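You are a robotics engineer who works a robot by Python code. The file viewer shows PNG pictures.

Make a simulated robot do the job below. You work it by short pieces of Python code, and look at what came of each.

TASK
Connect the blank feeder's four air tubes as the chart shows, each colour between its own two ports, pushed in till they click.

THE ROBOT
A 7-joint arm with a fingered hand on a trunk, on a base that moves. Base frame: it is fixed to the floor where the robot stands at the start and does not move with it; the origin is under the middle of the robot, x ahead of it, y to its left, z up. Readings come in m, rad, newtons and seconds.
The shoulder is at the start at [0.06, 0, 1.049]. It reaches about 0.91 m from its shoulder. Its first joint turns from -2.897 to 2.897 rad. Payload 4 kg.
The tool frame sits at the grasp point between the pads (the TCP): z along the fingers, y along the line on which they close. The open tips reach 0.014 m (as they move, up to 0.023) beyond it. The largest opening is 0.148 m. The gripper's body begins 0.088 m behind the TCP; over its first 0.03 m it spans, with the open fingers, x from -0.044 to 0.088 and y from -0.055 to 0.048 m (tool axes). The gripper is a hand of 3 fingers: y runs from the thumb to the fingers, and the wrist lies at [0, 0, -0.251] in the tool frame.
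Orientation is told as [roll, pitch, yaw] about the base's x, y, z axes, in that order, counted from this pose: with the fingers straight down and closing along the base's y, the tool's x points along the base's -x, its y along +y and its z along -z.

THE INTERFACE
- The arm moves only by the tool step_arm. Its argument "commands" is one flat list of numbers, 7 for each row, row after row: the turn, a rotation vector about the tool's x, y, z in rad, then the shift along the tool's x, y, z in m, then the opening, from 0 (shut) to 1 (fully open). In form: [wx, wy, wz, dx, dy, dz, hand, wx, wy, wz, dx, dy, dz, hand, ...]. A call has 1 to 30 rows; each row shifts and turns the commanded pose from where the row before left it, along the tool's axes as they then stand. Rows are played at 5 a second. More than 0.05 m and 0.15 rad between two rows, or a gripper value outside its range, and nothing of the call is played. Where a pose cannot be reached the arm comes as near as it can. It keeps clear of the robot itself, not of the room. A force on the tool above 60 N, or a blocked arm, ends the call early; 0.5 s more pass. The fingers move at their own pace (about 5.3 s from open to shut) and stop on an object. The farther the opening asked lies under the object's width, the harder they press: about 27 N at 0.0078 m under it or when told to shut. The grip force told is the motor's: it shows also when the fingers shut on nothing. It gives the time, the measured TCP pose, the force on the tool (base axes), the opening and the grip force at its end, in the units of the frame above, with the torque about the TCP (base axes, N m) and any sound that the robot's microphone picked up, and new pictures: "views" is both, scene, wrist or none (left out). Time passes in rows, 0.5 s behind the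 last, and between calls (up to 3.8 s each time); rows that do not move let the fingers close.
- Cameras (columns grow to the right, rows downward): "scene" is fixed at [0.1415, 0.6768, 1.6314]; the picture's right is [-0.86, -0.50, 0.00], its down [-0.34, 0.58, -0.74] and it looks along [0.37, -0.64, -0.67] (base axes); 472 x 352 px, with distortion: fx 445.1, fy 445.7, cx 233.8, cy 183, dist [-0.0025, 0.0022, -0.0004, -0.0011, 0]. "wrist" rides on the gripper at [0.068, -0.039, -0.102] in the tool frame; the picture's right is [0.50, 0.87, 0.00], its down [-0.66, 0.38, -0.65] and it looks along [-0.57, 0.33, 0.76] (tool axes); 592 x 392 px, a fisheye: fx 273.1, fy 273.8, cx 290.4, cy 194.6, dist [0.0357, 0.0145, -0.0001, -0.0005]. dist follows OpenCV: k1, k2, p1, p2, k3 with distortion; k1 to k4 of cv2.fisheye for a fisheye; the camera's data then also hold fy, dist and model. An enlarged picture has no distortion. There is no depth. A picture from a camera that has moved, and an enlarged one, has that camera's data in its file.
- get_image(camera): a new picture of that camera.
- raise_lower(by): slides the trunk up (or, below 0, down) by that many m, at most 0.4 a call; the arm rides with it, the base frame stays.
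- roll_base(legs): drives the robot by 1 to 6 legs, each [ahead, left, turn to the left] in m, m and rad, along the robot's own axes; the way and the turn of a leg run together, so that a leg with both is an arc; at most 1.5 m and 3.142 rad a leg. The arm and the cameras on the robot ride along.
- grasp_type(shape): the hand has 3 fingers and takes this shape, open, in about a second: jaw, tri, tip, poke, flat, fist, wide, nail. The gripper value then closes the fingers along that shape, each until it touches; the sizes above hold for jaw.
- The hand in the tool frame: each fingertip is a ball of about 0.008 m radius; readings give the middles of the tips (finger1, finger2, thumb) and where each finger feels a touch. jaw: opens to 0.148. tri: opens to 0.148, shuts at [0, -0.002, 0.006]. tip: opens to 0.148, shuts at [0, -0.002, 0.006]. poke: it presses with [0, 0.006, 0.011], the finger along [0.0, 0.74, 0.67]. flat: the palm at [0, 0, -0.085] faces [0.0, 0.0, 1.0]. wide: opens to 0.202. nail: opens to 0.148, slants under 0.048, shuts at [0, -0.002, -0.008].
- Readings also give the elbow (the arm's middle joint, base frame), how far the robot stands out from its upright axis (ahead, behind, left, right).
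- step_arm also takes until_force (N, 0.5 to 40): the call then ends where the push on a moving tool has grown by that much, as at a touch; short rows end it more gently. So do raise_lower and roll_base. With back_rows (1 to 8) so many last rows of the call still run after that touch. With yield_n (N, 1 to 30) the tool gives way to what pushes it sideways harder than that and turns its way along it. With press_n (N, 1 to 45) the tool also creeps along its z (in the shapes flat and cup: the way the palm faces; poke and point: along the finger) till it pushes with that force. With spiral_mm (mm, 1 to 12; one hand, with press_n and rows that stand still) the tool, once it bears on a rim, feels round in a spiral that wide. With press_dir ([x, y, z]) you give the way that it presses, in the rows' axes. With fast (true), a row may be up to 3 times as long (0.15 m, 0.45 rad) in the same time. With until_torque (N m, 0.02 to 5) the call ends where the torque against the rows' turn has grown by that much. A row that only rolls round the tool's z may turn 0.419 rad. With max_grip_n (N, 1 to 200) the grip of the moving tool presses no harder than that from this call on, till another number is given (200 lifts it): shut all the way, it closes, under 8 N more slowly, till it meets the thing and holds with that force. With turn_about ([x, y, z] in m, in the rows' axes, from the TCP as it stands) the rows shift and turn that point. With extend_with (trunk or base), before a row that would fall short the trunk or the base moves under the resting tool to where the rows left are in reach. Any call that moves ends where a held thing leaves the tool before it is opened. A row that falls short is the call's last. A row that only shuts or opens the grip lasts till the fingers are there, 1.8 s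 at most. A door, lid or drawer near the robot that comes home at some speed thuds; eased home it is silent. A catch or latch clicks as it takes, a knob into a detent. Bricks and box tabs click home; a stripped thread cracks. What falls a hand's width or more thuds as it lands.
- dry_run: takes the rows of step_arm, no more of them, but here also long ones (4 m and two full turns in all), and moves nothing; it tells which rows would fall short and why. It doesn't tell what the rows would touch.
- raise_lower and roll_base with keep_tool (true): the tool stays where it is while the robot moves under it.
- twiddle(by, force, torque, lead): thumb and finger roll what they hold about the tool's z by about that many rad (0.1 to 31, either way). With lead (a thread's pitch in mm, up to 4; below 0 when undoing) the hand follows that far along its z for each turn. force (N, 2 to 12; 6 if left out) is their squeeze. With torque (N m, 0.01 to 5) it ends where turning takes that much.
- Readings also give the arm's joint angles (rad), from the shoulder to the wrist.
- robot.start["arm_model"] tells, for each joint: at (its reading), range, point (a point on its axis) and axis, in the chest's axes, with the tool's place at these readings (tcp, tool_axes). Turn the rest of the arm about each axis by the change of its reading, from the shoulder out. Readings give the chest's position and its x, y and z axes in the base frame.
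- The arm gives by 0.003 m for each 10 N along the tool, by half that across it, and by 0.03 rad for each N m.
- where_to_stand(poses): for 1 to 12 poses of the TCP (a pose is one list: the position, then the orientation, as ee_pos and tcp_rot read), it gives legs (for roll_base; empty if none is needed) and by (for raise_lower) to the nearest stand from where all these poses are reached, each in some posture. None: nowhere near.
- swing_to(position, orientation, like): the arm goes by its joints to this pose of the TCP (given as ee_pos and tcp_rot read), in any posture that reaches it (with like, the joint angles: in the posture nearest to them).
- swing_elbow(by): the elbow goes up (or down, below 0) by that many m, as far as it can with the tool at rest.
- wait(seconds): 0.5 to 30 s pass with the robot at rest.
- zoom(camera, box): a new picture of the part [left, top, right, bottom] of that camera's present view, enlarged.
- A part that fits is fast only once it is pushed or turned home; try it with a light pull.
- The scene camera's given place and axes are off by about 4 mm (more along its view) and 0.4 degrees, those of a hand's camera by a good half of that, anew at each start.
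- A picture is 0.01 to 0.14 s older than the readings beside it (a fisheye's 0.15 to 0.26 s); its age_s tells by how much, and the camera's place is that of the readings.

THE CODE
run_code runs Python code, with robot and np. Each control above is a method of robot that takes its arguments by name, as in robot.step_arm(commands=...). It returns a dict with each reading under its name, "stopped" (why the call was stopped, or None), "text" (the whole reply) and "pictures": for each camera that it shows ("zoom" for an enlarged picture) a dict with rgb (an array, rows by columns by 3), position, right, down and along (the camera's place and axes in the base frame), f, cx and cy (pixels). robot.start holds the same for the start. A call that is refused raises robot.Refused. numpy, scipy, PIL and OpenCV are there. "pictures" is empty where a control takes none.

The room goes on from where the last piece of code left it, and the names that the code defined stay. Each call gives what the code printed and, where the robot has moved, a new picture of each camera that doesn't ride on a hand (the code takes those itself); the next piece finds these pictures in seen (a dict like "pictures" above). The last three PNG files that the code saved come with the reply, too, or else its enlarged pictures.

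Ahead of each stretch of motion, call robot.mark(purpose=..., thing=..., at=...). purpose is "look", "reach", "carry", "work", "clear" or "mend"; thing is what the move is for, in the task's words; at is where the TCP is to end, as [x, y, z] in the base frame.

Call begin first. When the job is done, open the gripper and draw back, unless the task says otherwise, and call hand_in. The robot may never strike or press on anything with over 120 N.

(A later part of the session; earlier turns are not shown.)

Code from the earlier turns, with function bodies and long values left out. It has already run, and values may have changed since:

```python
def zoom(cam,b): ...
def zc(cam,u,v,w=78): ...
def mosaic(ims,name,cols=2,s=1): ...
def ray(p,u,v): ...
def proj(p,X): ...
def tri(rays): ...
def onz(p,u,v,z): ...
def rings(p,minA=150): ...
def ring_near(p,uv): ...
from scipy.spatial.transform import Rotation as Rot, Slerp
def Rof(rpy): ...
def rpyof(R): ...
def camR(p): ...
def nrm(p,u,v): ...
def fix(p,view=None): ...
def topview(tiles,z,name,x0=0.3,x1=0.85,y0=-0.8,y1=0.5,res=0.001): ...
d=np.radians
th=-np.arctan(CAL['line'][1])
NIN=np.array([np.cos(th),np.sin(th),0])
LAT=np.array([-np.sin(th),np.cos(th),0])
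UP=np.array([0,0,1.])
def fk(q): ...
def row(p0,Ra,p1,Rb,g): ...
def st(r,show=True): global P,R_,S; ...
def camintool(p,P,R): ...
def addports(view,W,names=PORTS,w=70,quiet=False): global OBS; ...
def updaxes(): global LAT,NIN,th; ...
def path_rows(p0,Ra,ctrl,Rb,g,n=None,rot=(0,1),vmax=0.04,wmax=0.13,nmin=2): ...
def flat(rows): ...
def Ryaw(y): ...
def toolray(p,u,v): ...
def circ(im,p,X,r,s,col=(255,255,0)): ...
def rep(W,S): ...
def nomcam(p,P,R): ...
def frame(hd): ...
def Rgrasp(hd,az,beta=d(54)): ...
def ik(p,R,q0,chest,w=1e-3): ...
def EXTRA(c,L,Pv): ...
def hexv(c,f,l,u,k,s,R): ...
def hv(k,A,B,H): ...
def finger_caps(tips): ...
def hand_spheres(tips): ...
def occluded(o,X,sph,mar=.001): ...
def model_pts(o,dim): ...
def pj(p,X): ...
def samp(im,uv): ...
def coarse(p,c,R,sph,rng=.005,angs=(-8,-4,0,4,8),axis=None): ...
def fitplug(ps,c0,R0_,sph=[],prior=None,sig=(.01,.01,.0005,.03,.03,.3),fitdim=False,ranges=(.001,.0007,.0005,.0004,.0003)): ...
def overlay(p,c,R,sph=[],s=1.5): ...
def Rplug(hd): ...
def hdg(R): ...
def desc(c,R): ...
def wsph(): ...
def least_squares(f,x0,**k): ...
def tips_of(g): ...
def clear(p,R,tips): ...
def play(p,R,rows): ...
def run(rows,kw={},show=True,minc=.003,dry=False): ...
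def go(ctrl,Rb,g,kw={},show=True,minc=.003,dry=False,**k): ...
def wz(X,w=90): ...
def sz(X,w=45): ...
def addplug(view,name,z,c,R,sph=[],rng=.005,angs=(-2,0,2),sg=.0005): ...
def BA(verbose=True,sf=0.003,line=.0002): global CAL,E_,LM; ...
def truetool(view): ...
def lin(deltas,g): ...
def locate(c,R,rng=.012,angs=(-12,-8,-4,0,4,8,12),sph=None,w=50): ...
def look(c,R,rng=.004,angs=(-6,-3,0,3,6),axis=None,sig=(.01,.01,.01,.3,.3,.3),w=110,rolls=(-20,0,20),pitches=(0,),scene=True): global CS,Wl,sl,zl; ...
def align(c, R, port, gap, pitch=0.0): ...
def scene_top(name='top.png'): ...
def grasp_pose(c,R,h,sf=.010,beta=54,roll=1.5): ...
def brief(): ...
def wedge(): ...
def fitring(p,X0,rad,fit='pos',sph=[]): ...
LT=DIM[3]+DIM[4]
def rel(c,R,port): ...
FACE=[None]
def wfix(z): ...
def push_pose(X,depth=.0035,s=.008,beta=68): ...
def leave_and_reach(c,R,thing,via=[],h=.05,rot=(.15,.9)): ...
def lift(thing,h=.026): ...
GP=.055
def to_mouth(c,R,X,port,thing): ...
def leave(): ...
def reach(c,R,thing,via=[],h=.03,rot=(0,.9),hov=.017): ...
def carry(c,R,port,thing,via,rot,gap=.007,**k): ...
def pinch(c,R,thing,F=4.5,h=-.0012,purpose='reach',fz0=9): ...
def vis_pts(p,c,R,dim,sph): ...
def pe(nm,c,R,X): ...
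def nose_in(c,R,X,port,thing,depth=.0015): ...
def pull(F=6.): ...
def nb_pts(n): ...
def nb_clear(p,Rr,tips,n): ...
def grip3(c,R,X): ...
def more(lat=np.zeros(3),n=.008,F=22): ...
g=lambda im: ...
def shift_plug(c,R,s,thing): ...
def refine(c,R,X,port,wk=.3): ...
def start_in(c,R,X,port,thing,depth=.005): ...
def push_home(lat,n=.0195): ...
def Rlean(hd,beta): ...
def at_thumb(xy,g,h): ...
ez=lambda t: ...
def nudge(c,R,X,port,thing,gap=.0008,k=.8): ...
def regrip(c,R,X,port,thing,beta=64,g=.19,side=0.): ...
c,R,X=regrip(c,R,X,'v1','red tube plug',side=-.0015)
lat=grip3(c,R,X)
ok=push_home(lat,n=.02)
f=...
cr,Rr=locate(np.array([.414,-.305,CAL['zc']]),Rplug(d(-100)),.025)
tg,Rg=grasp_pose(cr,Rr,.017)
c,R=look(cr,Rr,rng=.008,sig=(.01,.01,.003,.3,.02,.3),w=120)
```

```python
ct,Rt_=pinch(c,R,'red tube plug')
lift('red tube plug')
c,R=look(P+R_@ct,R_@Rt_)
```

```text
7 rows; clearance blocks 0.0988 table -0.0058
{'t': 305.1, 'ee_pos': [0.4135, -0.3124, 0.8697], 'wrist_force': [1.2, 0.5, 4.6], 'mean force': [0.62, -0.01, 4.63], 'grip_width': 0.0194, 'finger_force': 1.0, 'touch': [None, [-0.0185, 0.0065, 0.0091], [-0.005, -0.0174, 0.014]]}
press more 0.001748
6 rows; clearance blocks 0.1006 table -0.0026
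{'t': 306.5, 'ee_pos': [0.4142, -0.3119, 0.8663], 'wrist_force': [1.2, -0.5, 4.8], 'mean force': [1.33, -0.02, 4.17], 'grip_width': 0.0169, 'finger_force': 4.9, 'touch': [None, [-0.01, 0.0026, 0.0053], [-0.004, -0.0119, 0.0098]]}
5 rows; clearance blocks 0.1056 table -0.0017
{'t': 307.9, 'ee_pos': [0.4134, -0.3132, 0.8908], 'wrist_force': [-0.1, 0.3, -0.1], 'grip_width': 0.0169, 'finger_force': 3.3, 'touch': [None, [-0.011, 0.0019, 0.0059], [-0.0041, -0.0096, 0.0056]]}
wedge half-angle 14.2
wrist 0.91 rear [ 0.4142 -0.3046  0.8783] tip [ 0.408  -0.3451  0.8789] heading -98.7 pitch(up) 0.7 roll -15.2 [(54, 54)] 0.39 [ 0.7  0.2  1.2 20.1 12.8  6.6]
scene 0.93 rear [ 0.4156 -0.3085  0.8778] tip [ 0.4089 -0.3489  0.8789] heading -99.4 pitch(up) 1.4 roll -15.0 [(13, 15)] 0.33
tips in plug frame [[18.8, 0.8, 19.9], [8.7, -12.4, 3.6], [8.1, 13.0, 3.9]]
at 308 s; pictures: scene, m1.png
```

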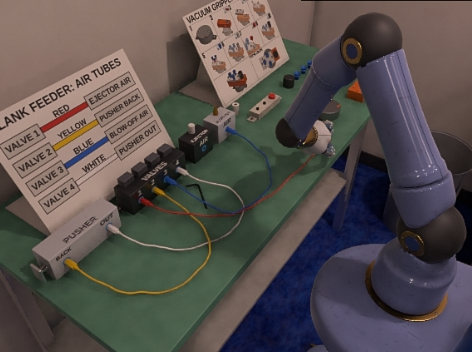

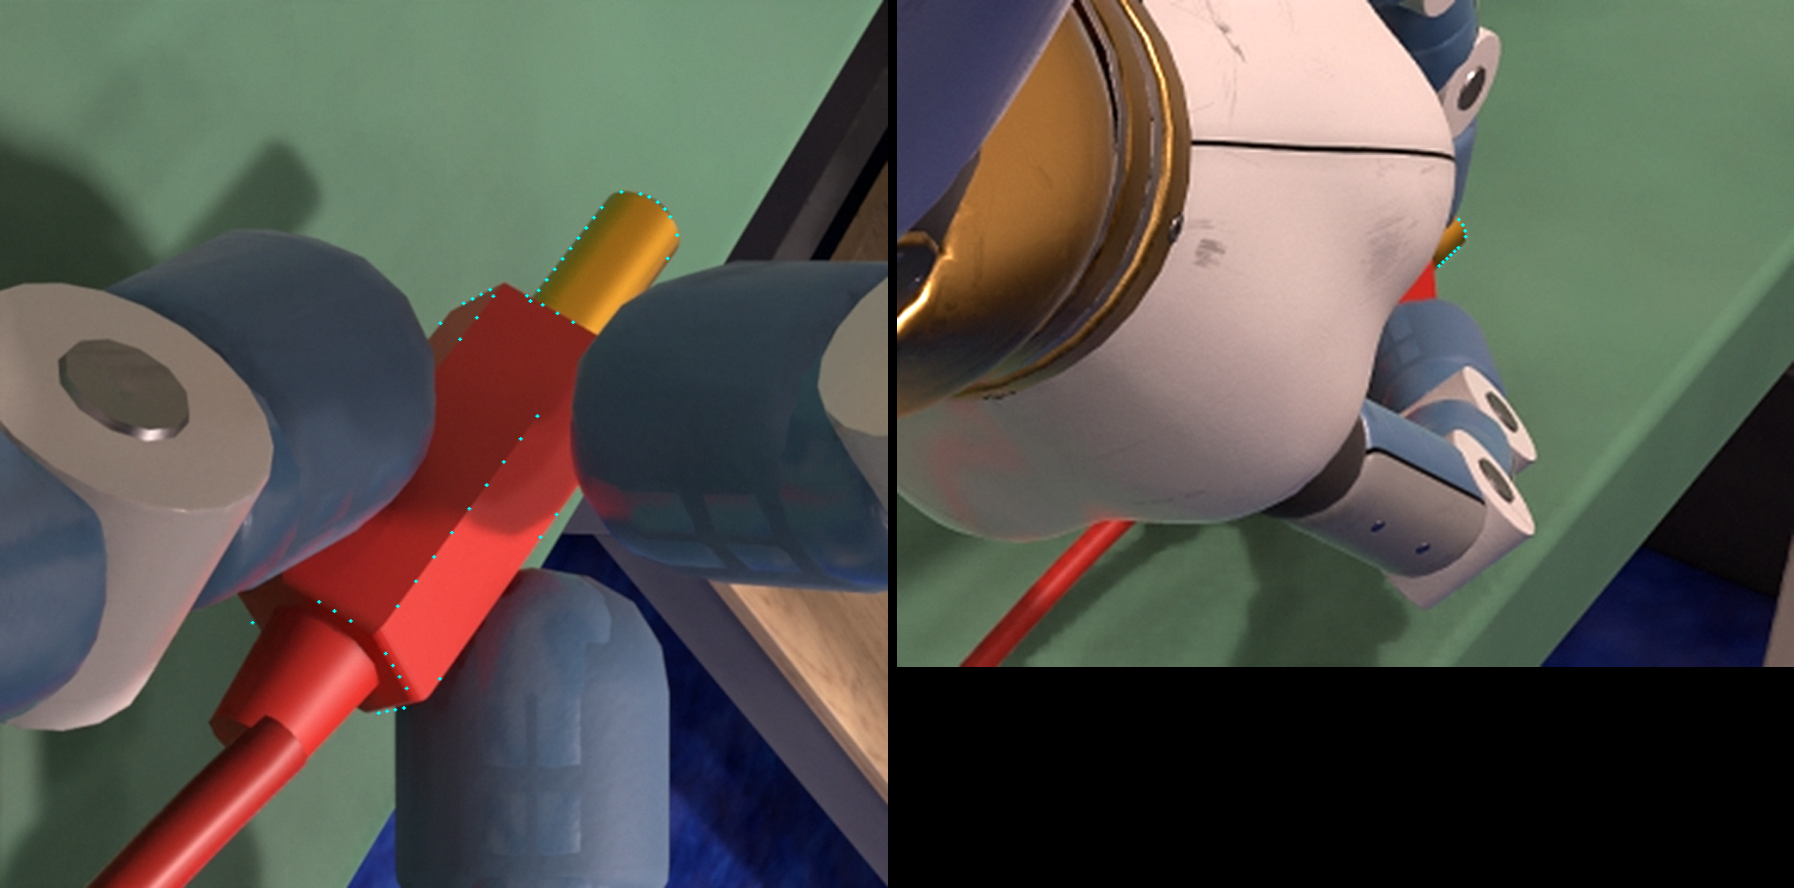

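```python
c,R,X=carry(c,R,'ej','red tube plug',lambda tg:[np.array([.50,-.275,.90]),np.array([.585,-.185,.905]),tg-NIN*.035-LAT*.005+UP*.006],(0,.9),gap=.005,vmax=.02)
c,R=refine(c,R,X,'ej')
```

```text
28 rows; clearance blocks 0.0180 table 0.0211
{'t': 313.8, 'ee_pos': [0.6588, -0.1236, 0.8949], 'wrist_force': [0.1, -0.5, 0.4], 'grip_width': 0.0168, 'finger_force': 3.0, 'touch': [None, [-0.0103, 0.002, 0.0068], [-0.0037, -0.0099, 0.0062]]}
wedge half-angle 15.2
[0.784, 0.609, 0.429, 2.096, -0.354, -0.403, 0.998]
wrist 0.79 rear [ 0.65   -0.1232  0.8829] tip [ 0.6909 -0.1271  0.8835] heading -5.4 pitch(up) 0.8 roll -17.0 [(52, 54)] 0.35 [ 0.7  0.4  1.1 20.5 12.5  7.2]
scene 0.73 rear [ 0.6513 -0.1256  0.883 ] tip [ 0.6921 -0.1295  0.8835] heading -5.5 pitch(up) 0.6 roll -17.2 [(55, 56)] 0.45
tips in plug frame [[19.7, 0.8, 19.8], [8.9, -12.4, 3.1], [8.0, 13.0, 3.5]]
ring [ 0.6982 -0.1261  0.8803] 93 rms 0.15 | tip-port: in -7.2 left -1.6 up 3.2 mm, yaw -0.7 pitch 0.8
  pinch-centred: in -7.8 left -1.0 up 4.2, yaw -0.7 pitch 0.8
  stereo [(44, 49), (42, 59)] rms 0.54: in -5.9 left -2.4 up 1.6, yaw -0.1 pitch 1.2
  USED: in -6.6 left -1.9 up 2.6, yaw -0.4 pitch 1.0
at 314 s; pictures: scene, w0.png, top.png, m1.png
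```

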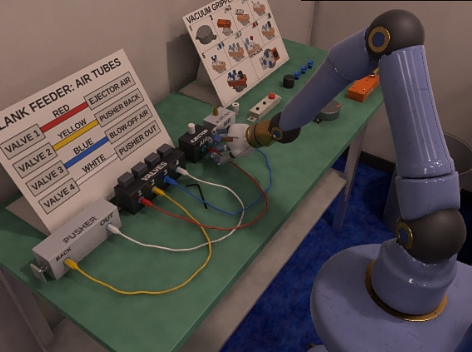

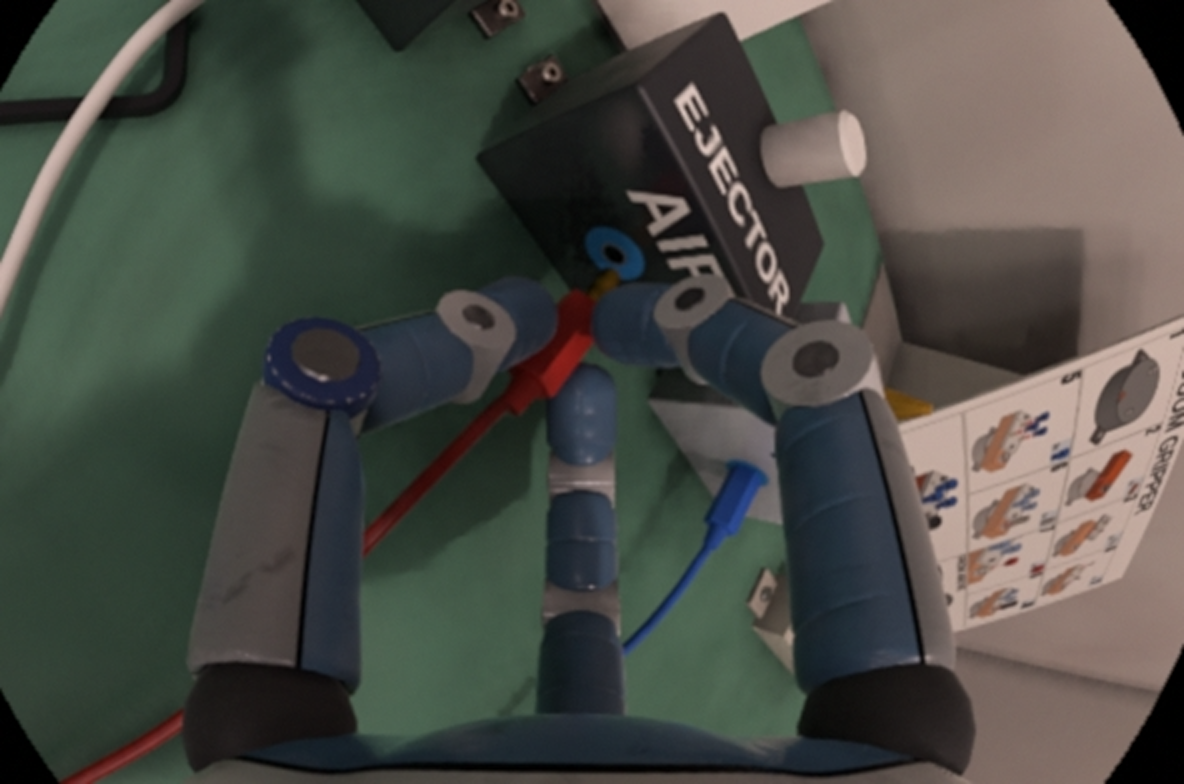

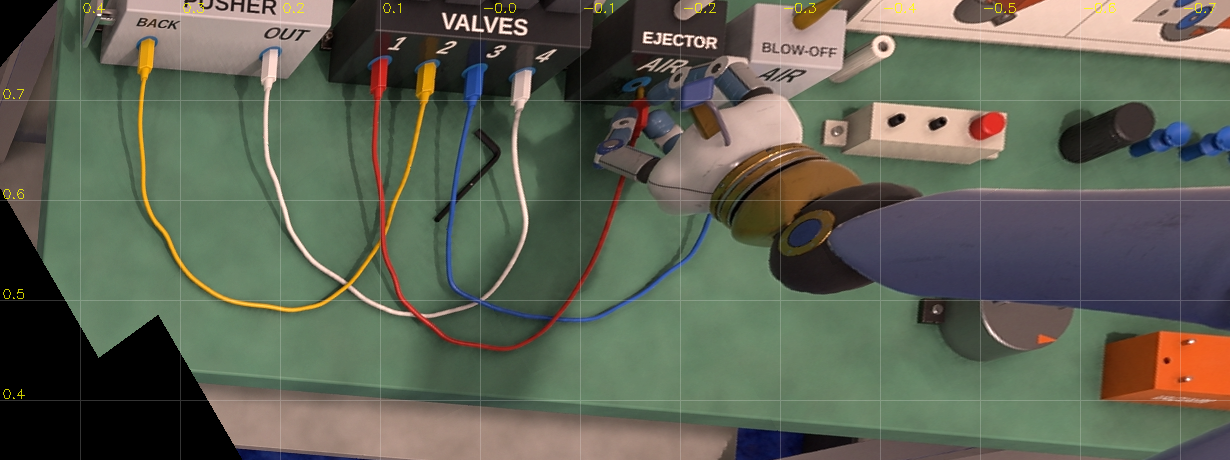

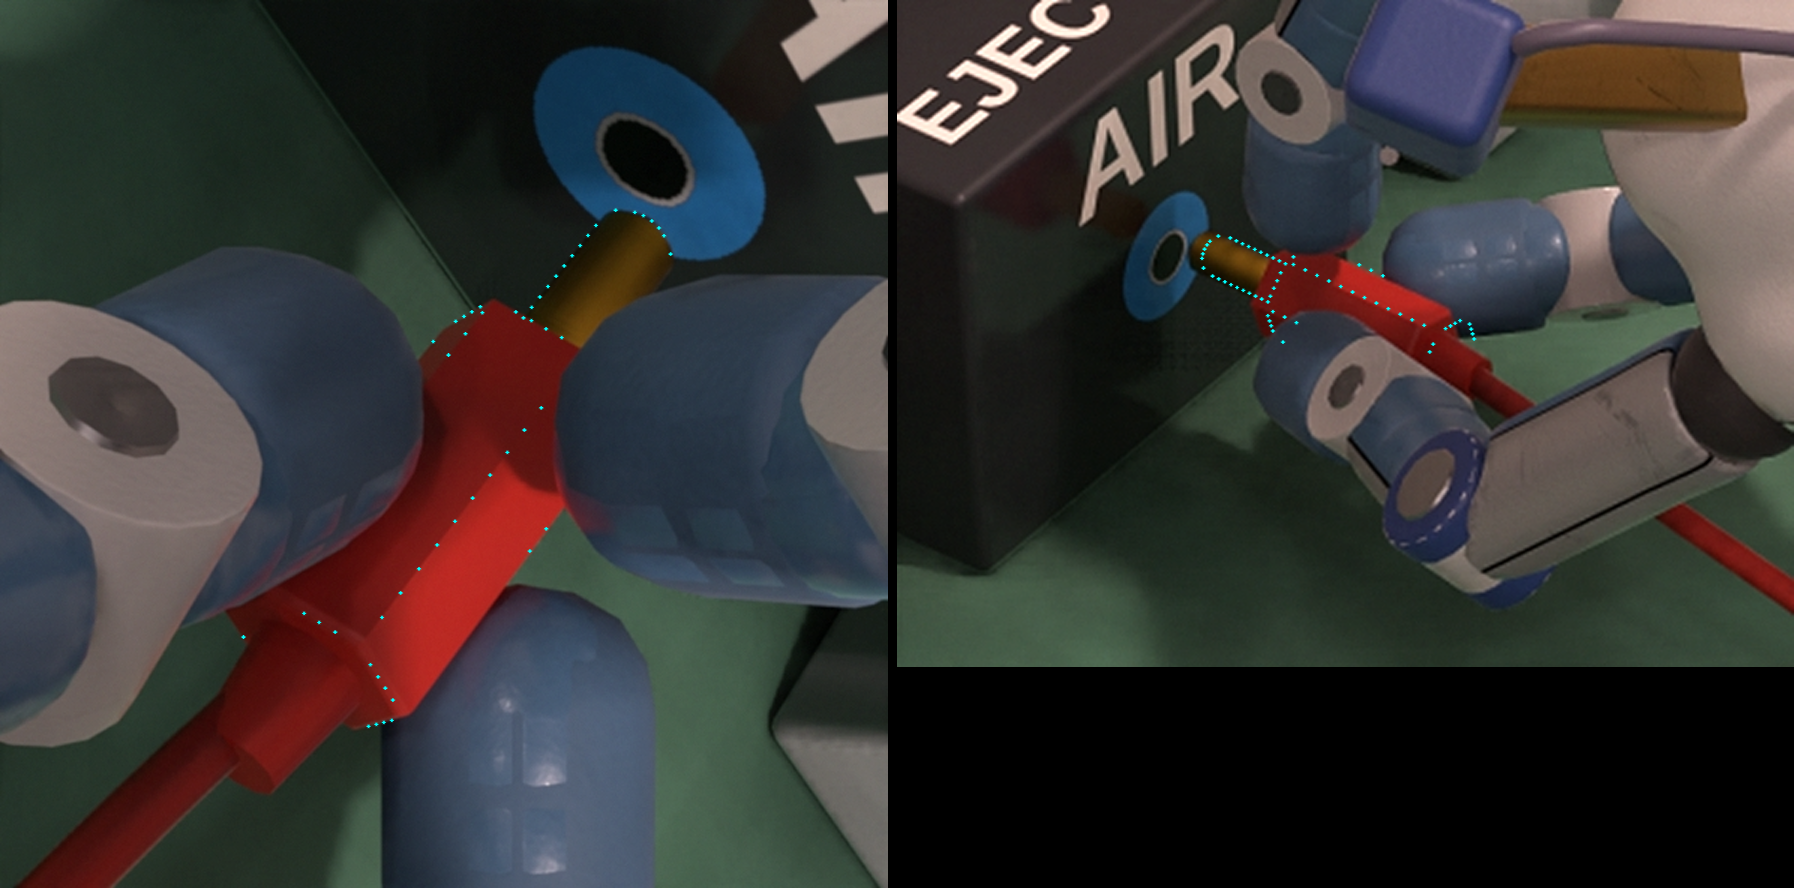

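```python
X=X+np.array([-.0007,.0004,.0007])
c,R,X=to_mouth(c,R,X,'ej','red tube plug')
c,R=refine(c,R,X,'ej')
```

```text
3 rows; clearance blocks 0.0141 table 0.0236
{'t': 314.7, 'ee_pos': [0.664, -0.1221, 0.8926], 'wrist_force': [0.2, 0.2, -0.4], 'grip_width': 0.0168, 'finger_force': 2.7, 'touch': [None, [-0.0099, 0.0021, 0.006], [-0.0033, -0.0094, 0.0064]]}
wrist 0.68 rear [ 0.6551 -0.122   0.8804] tip [ 0.696  -0.1252  0.8806] heading -4.6 pitch(up) 0.2 roll -17.1 [(50, 53)] 0.4 [ 0.6  0.3  1.1 20.7 12.9  7.1]
scene 0.66 rear [ 0.6558 -0.1259  0.8803] tip [ 0.6968 -0.1274  0.8815] heading -2.1 pitch(up) 1.7 roll -19.3 [(47, 53)] 0.54
tips in plug frame [[20.0, 0.9, 19.7], [8.8, -12.3, 3.3], [8.0, 13.1, 3.6]]
ring [ 0.6961 -0.1253  0.8796] 64 rms 0.18 | tip-port: in -0.2 left 0.1 up 1.0 mm, yaw 0.2 pitch 0.2
  pinch-centred: in -0.8 left 0.8 up 2.1, yaw 0.2 pitch 0.2
  stereo [(45, 52), (55, 58)] rms 0.69: in 1.5 left -1.0 up -1.4, yaw 2.0 pitch 1.6
  USED: in -0.3 left 0.3 up 1.4, yaw 0.2 pitch 0.2
at 315 s; pictures: scene, m1.png
```

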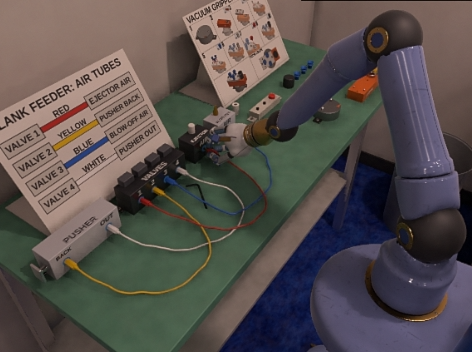

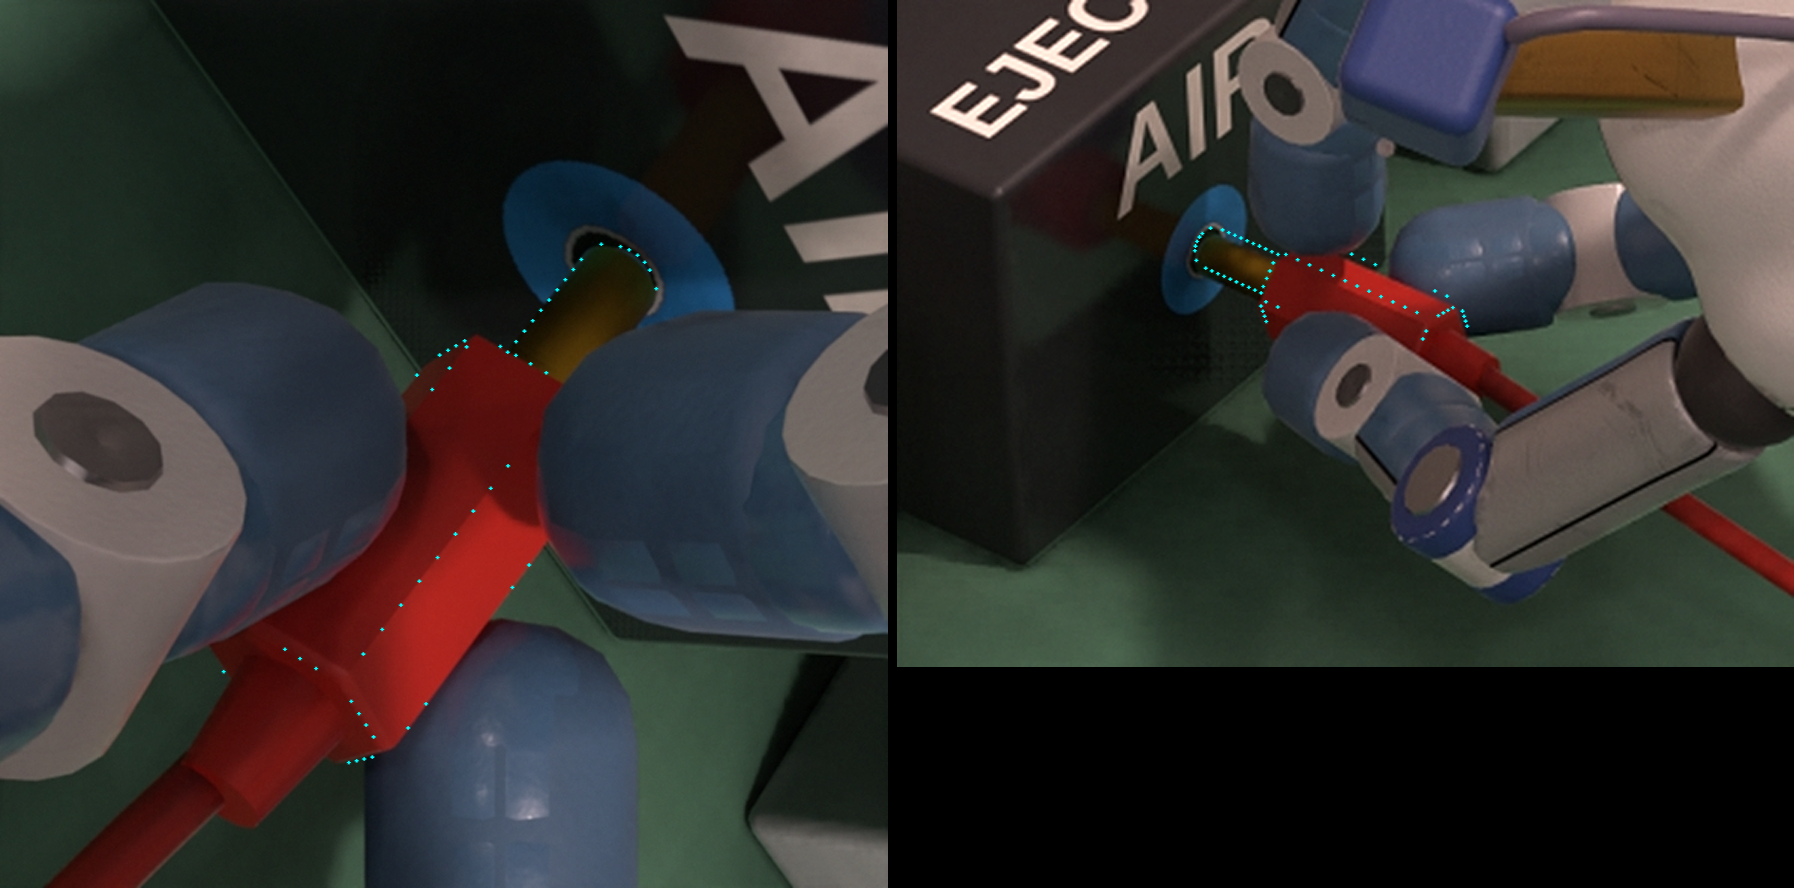

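```python
c=X+NIN*.0002-LAT*.0004+UP*.0003-R[:,0]*LT
c,R,X=start_in(c,R,X,'ej','red tube plug',depth=.0058)
```

```text
7 rows; clearance blocks 0.0075 table 0.0224
{'t': 316.2, 'ee_pos': [0.6688, -0.1208, 0.8926], 'wrist_force': [0.2, -0.1, 0.8], 'mean force': [-0.34, 0.01, -0.21], 'grip_width': 0.0119, 'finger_force': 1.1, 'stopped': 'stopped in row 7: the held thing left the tool; the commanded pose is now the measured one'}
wrist 0.34 rear [ 0.6605 -0.1233  0.8769] tip [ 0.7008 -0.1233  0.8843] heading -0.1 pitch(up) 10.5 roll -2.9 [(15, 28)] 0.61 [  3.    1.8   5.1 122.6 105.   61.1]
scene 0.33 rear [ 0.6629 -0.1276  0.8765] tip [ 0.7027 -0.1284  0.8864] heading -1.1 pitch(up) 14.0 roll -1.5 [(10, 21)] 0.66
tips in plug frame [[20.0, 0.7, 23.6], [8.4, -7.0, 7.7], [9.9, 13.4, 7.4]]
ring [ 0.6959 -0.1257  0.8802] 45 rms 0.18 | tip-port: in 4.7 left 2.8 up 4.1 mm, yaw 4.6 pitch 10.5
at 316 s; pictures: scene, m1.png
```

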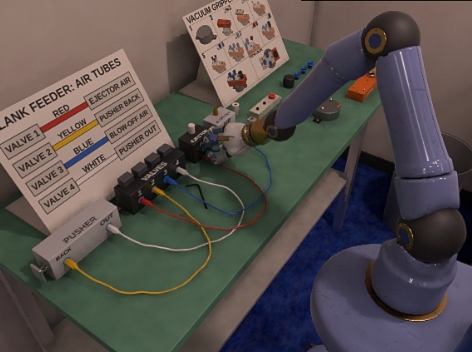

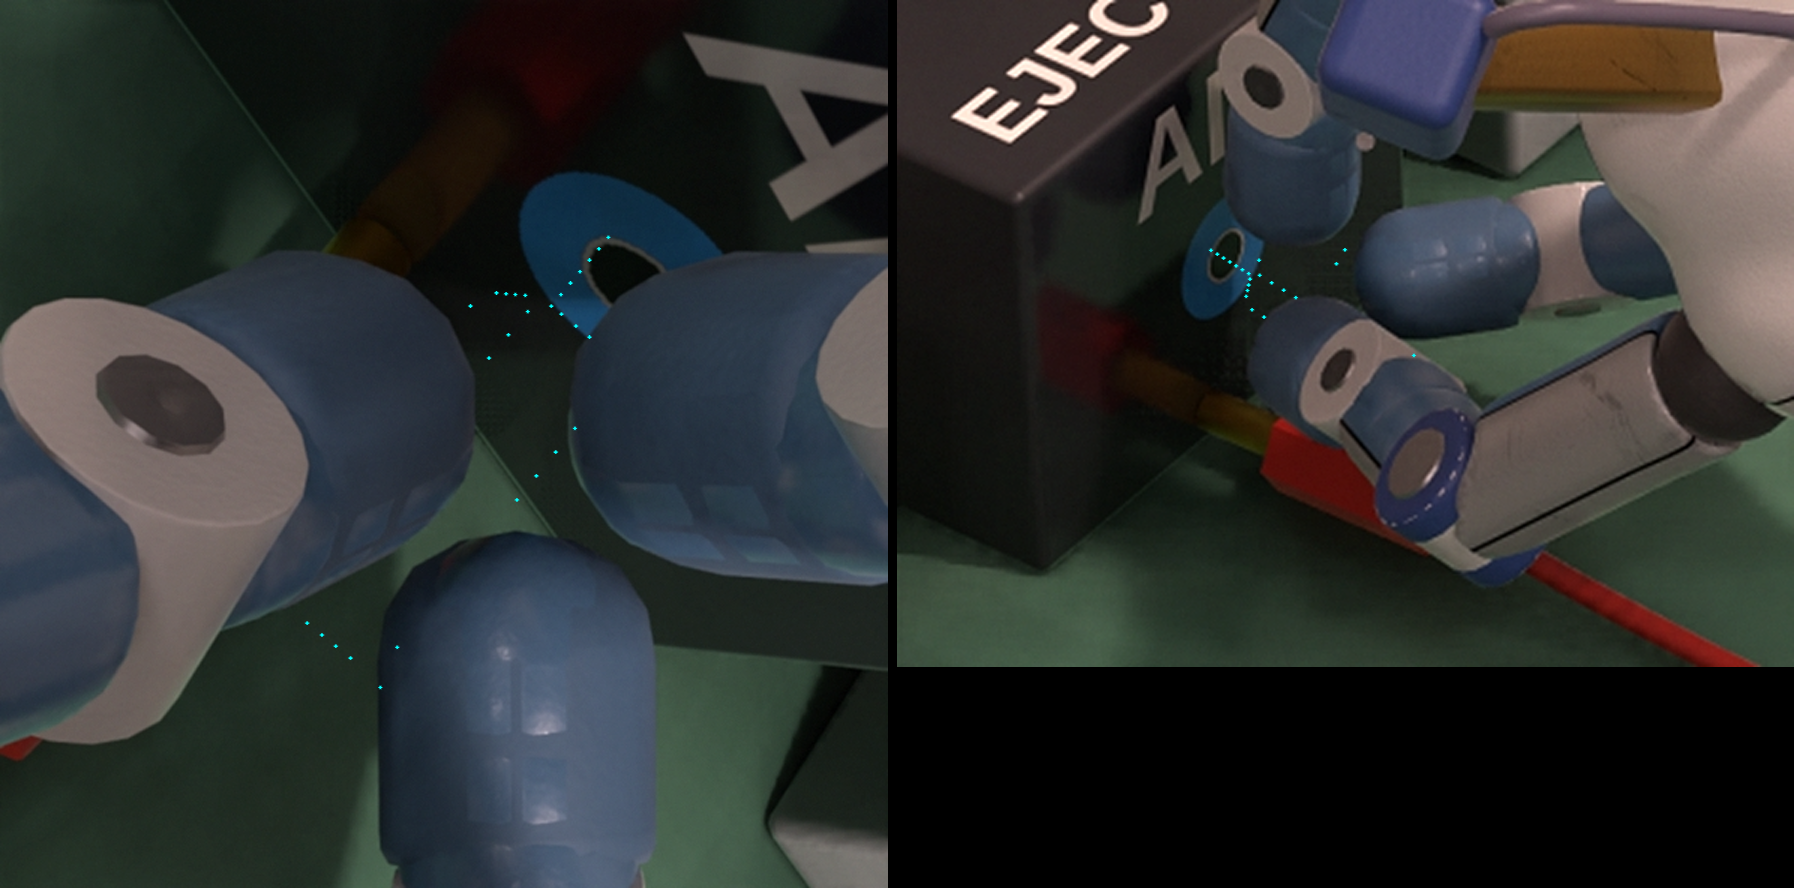

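```python
FACE[0]=None
c=LM['ej']-NIN*(LT+.001)+LAT*.012; c[2]=CAL['zc']; R=Rplug(th)
try:
    c1,R1=locate(c,R,.012)
    if np.linalg.norm(c1-c)<.012 and abs(hdg(R1)-th)<.25: c,R=c1+LAT*.002,R1
except Exception as e: print(e)
print(c,np.degrees(hdg(R)))
tg,Rg=grasp_pose(c,Rplug(hdg(R)),.016,sf=.008)
robot.mark(purpose='mend',thing='red tube plug',at=tg.tolist())
run(path_rows(P,R_,[P-NIN*.006+LAT*.003,tg],Rg,lambda t:.11 if t<.3 else .16,n=5),dict(max_grip_n=4.5),show=False,minc=0); brief()
c,R=look(c,R,rng=.008,sig=(.01,.01,.003,.3,.02,.3),w=120)
```

```text
scene 0.54 rear [ 0.6558 -0.118   0.8579] tip [ 0.6966 -0.1223  0.8584] heading -6.0 pitch(up) 0.7 roll 17.7 [(42, 43)] 0.7
[ 0.656  -0.116   0.8579] -6.0474015211476235
5 rows; clearance blocks 0.0062 table 0.0111
{'t': 317.7, 'ee_pos': [0.665, -0.1172, 0.8847], 'wrist_force': [-0.4, -0.7, 0.2], 'grip_width': 0.0233, 'finger_force': 0.2}
wrist 0.76 rear [ 0.6553 -0.1158  0.8606] tip [ 0.6962 -0.1189  0.8595] heading -4.4 pitch(up) -1.6 roll 27.8 [(80, 84)] 0.33 [ 0.5  0.9  0.7 11.3  6.9 10.2]
scene 0.52 rear [ 0.6554 -0.1179  0.86  ] tip [ 0.6962 -0.1218  0.8586] heading -5.4 pitch(up) -2.0 roll 26.6 [(46, 47)] 0.62
tips in plug frame [[25.6, -1.9, 36.5], [8.3, -16.6, 12.1], [9.2, 17.0, 13.0]]
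at 318 s; pictures: scene, m2.png, m1.png
```

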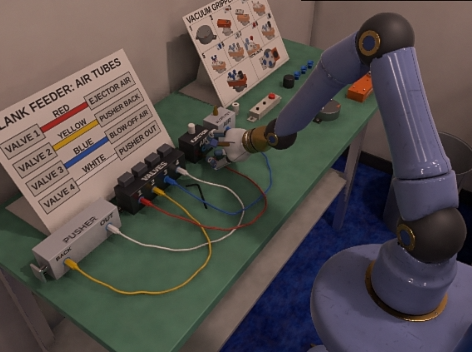

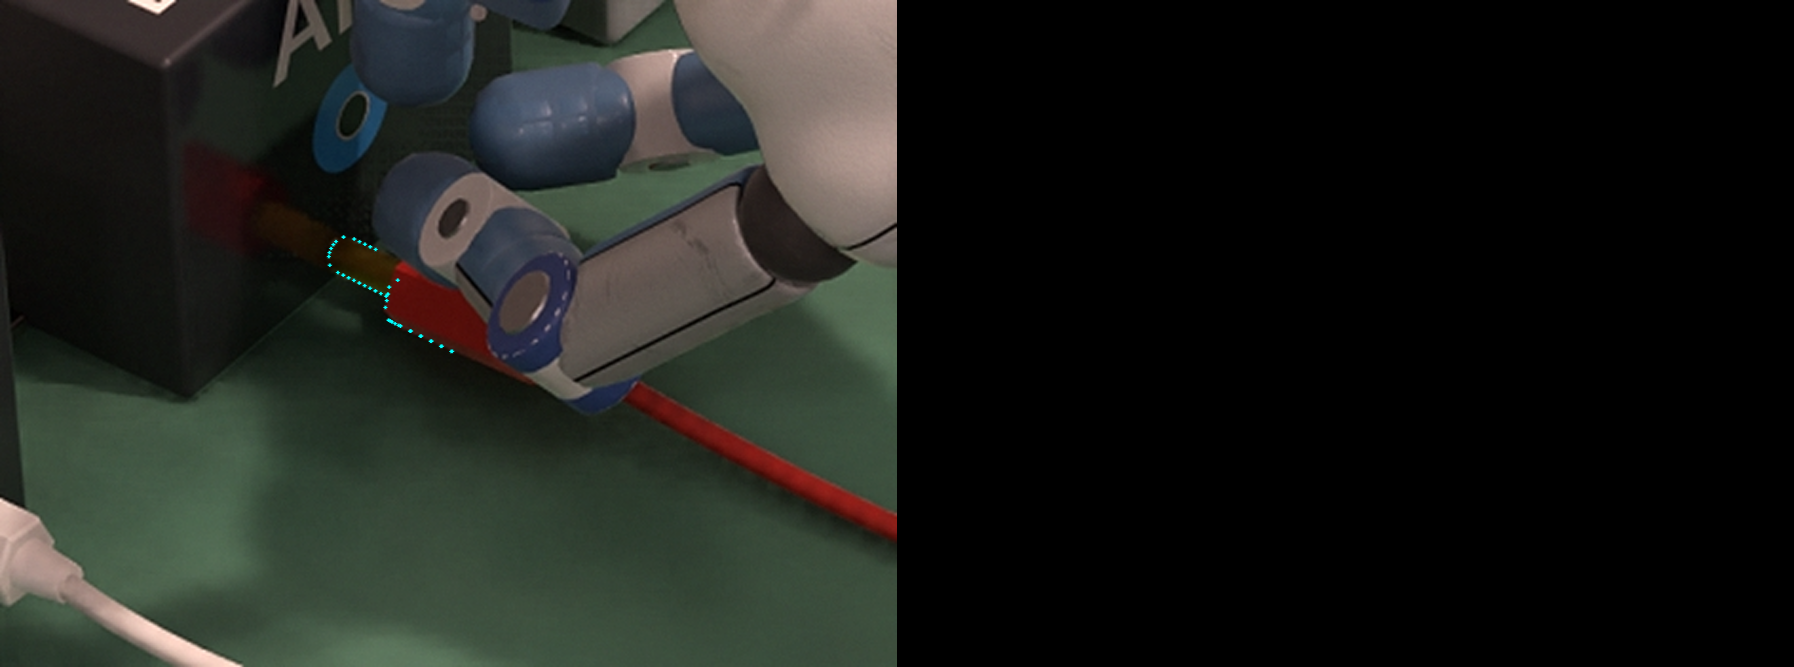

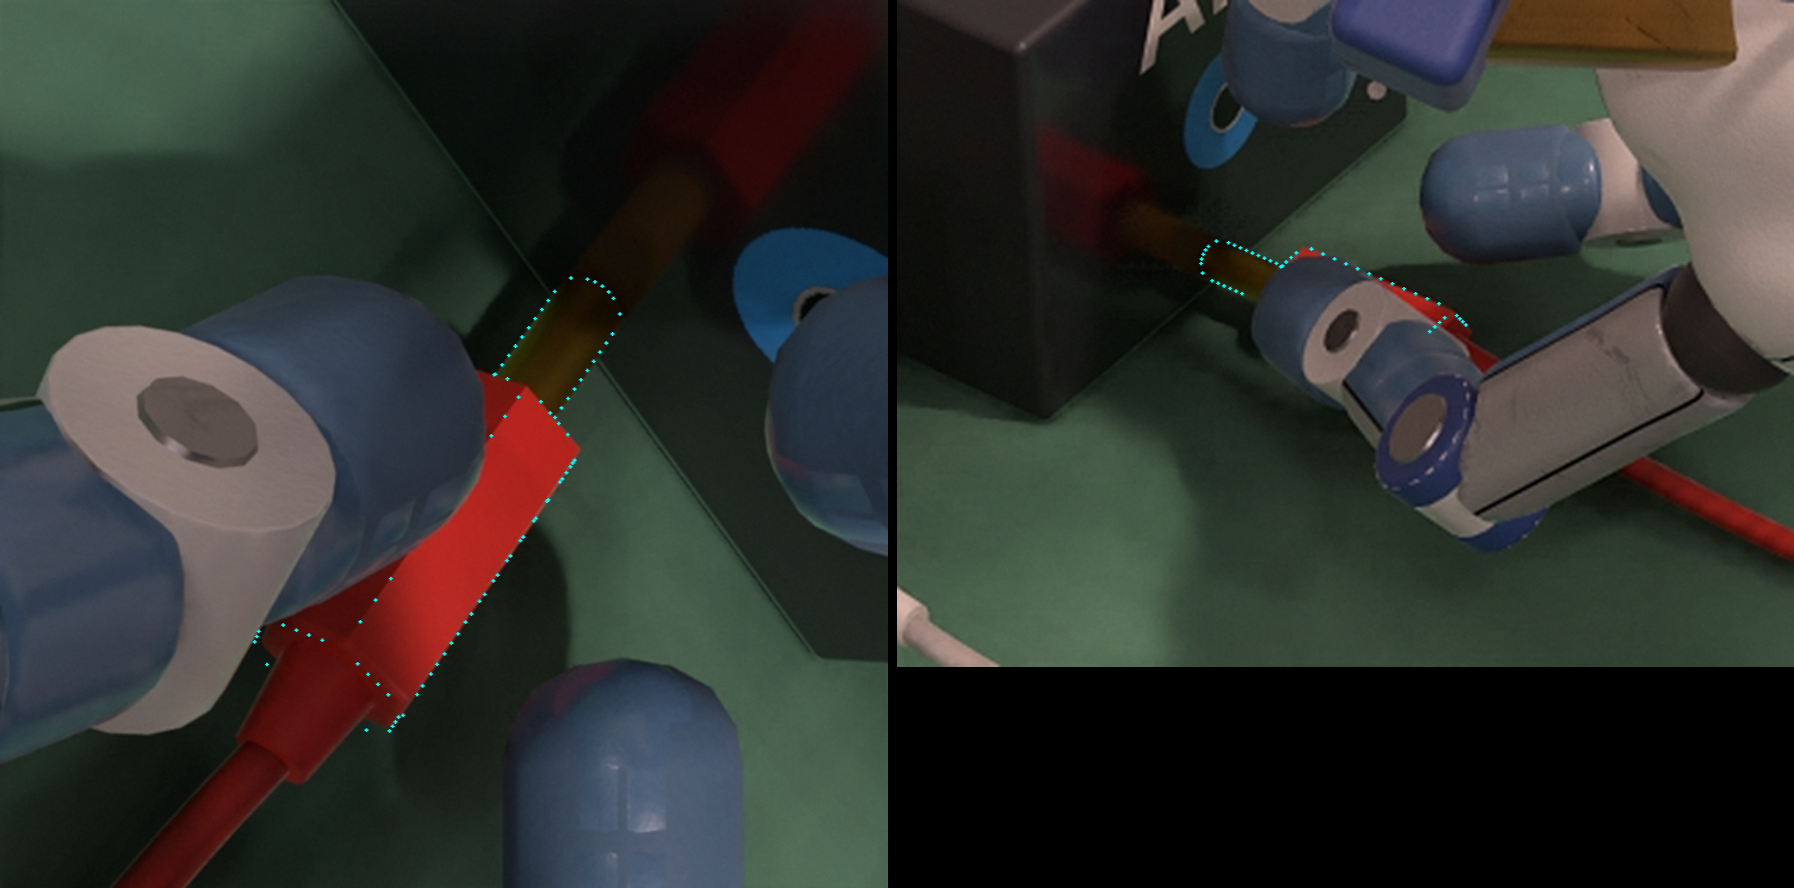

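```python
v=c-wfix(zl)['position']; c=c+v*((.8575-c[2])/v[2]); print(c)
R=Rplug(d(-5))@Rot.from_rotvec([d(25),0,0]).as_matrix()
ct,Rt_=pinch(c-NIN*.001,R,'red tube plug',purpose='mend',fz0=11)
h=.026; dl=-LAT*.007; robot.mark(purpose='mend',thing='red tube plug',at=(P+UP*h-NIN*.006+dl).tolist())
run(lin([UP*h*x-NIN*b+dl*k for x,b,k in zip((.08,.17,.25,.3,.2),(.0015,.002,.0015,.001,0),(0,.05,.3,.4,.25))],GP),show=False); brief(); wedge()
c,R=look(P+R_@ct,R_@Rt_); X=rel(c,R,'ej'); c,R=refine(c,R,X,'ej')
```

```text
[ 0.6564 -0.1176  0.8575]
7 rows; clearance blocks 0.0071 table -0.0049
{'t': 319.2, 'ee_pos': [0.6641, -0.1197, 0.8678], 'wrist_force': [-0.7, 1.3, 6.0], 'mean force': [0.37, 1.31, 5.5], 'grip_width': 0.0209, 'finger_force': 1.9, 'touch': [None, [-0.0186, 0.0069, 0.0097], [-0.0053, -0.0171, 0.0143]]}
press more 0.0022
6 rows; clearance blocks 0.0113 table -0.0052
{'t': 320.5, 'ee_pos': [0.6642, -0.1192, 0.8673], 'wrist_force': [-0.1, 1.1, 5.2], 'mean force': [0.11, 1.6, 5.52], 'grip_width': 0.0197, 'finger_force': 4.5, 'touch': [None, [-0.0101, 0.0034, 0.0052], [-0.0042, -0.0127, 0.0098]]}
5 rows; clearance blocks 0.0163 table -0.0008
{'t': 322.0, 'ee_pos': [0.658, -0.1263, 0.8914], 'wrist_force': [-0.3, -0.4, 0.0], 'grip_width': 0.0166, 'finger_force': 3.7, 'touch': [None, [-0.0101, 0.0018, 0.0062], [-0.0043, -0.0106, 0.0059]]}
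wedge half-angle 13.8
wrist 0.83 rear [ 0.6497 -0.1257  0.8799] tip [ 0.6905 -0.129   0.8798] heading -4.6 pitch(up) -0.2 roll 25.7 [(59, 60)] 0.27 [ 0.6  0.9  0.6 15.8  6.6 11. ]
scene 0.73 rear [ 0.6504 -0.1276  0.8793] tip [ 0.6913 -0.1304  0.8799] heading -3.9 pitch(up) 0.8 roll 24.4 [(58, 59)] 0.6
tips in plug frame [[18.6, 1.3, 18.8], [8.3, -12.0, 2.8], [9.2, 14.0, 2.4]]
ring [ 0.697  -0.1279  0.8819] 105 rms 0.17 | tip-port: in -6.3 left -1.7 up -2.1 mm, yaw 0.1 pitch -0.2
  pinch-centred: in -6.5 left -1.5 up -1.7, yaw 0.1 pitch -0.2
  stereo [(55, 58), (54, 65)] rms 0.77: in -9.0 left -0.2 up 0.9, yaw -1.8 pitch -1.8
  USED: in -6.4 left -1.6 up -2.0, yaw 0.1 pitch -0.2
at 322 s; pictures: scene, m1.png
```

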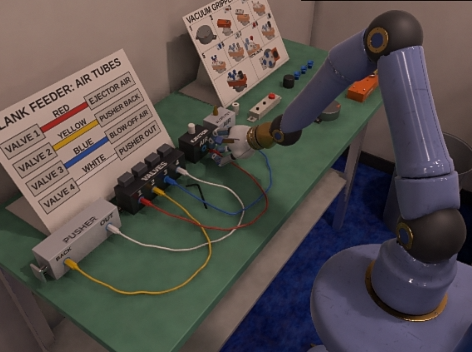

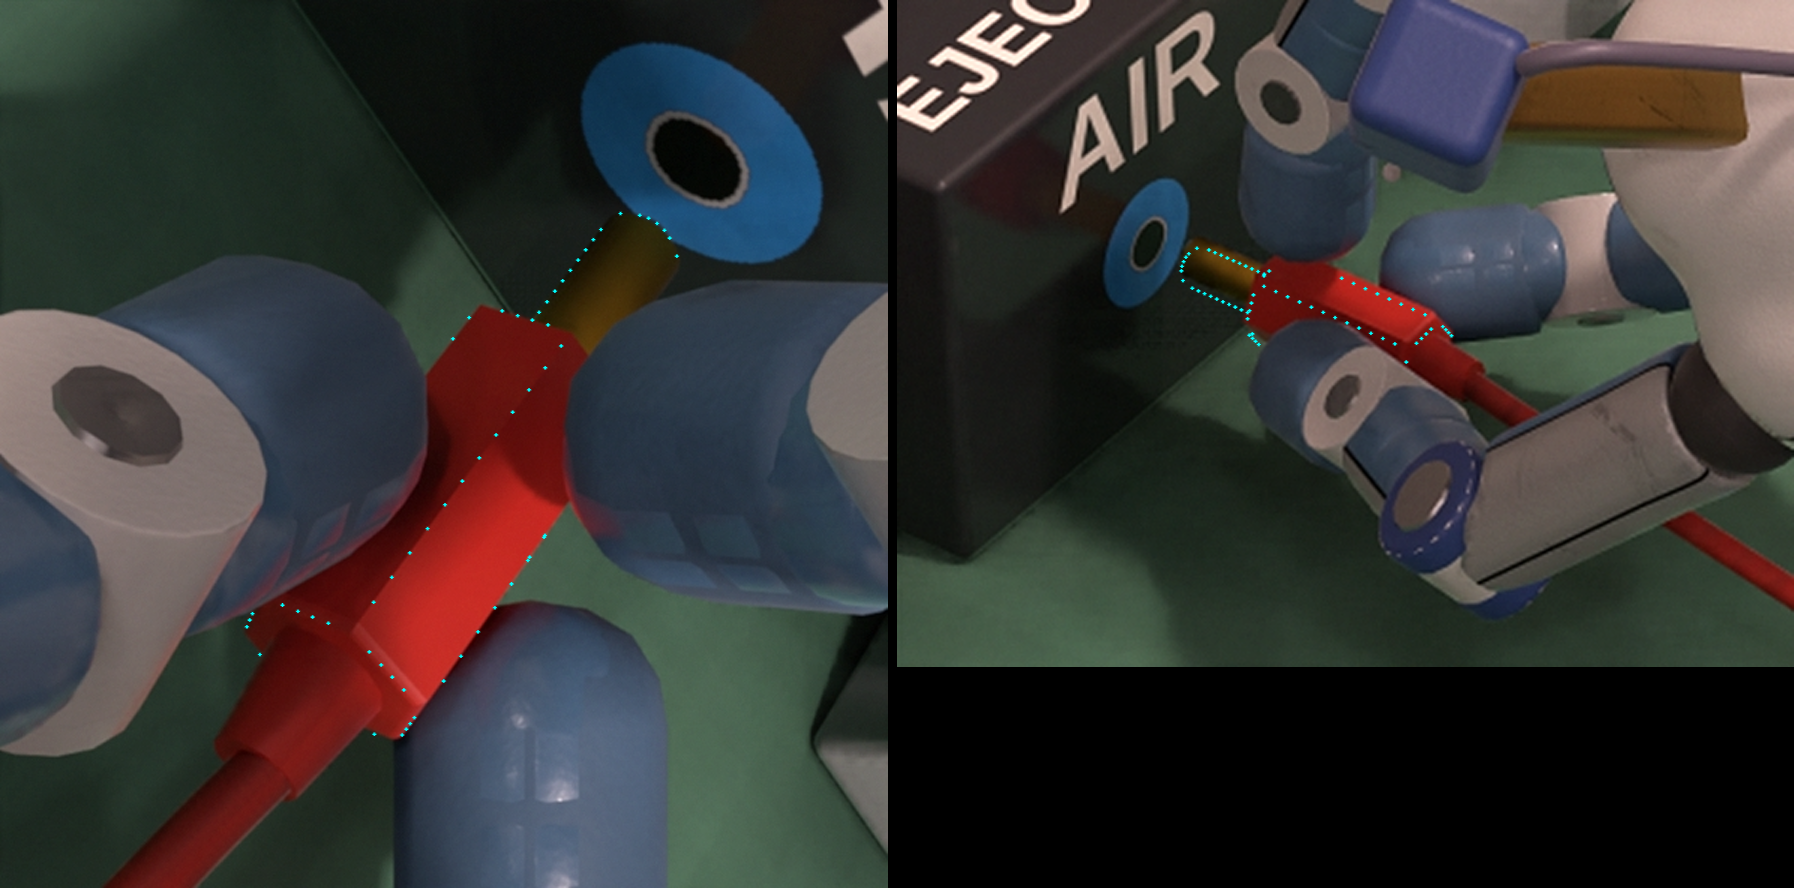

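```python
def to_mouth(c,R,X,port,thing,gap=.002):
    ct,Rt_=R_.T@(c-P),R_.T@R; tg,Rg=align(c,R,X,gap)
    robot.mark(purpose='carry',thing=thing,at=tg.tolist())
    dl=tg-P; lat=dl-NIN*(dl@NIN)
    run(path_rows(P,R_,[P+lat+NIN*(dl@NIN)*.3,tg],Rg,GP,n=3)+lin([[0,0,0]]*2,GP),show=False); brief()
    c,R=look(P+R_@ct,R_@Rt_,rolls=(0,)); return c,R,rel(c,R,port)
X=X-UP*.0007+LAT*.0003
c,R,X=to_mouth(c,R,X,'ej','red tube plug')
c,R=refine(c,R,X,'ej')
```

```text
5 rows; clearance blocks 0.0154 table 0.0221
{'t': 323.1, 'ee_pos': [0.6621, -0.1243, 0.8922], 'wrist_force': [-0.3, -0.4, 0.3], 'mean force': [-0.08, -0.15, -0.19], 'grip_width': 0.0156, 'finger_force': 3.1, 'touch': [None, [-0.0109, 0.0024, 0.006], [-0.0043, -0.01, 0.0071]]}
wrist 0.79 rear [ 0.6539 -0.1241  0.881 ] tip [ 0.6948 -0.1273  0.8813] heading -4.5 pitch(up) 0.5 roll 26.5 [(59, 59)] 0.3 [ 0.6  0.9  0.6 20.8  6.7 11.3]
scene 0.70 rear [ 0.6543 -0.1256  0.8812] tip [ 0.6952 -0.1287  0.8813] heading -4.4 pitch(up) 0.0 roll 26.1 [(58, 61)] 0.46
tips in plug frame [[17.9, -0.0, 17.9], [8.1, -11.7, 2.6], [7.8, 14.2, 3.0]]
ring [ 0.6966 -0.1272  0.8809] 78 rms 0.19 | tip-port: in -1.8 left -0.2 up 0.4 mm, yaw 0.2 pitch 0.5
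  pinch-centred: in -2.3 left 0.3 up 1.3, yaw 0.2 pitch 0.5
  stereo [(58, 58), (66, 67)] rms 0.48: in -2.0 left -0.1 up 0.7, yaw 0.0 pitch 0.1
  USED: in -2.0 left -0.1 up 0.7, yaw 0.1 pitch 0.3
at 323 s; pictures: scene, m1.png
```

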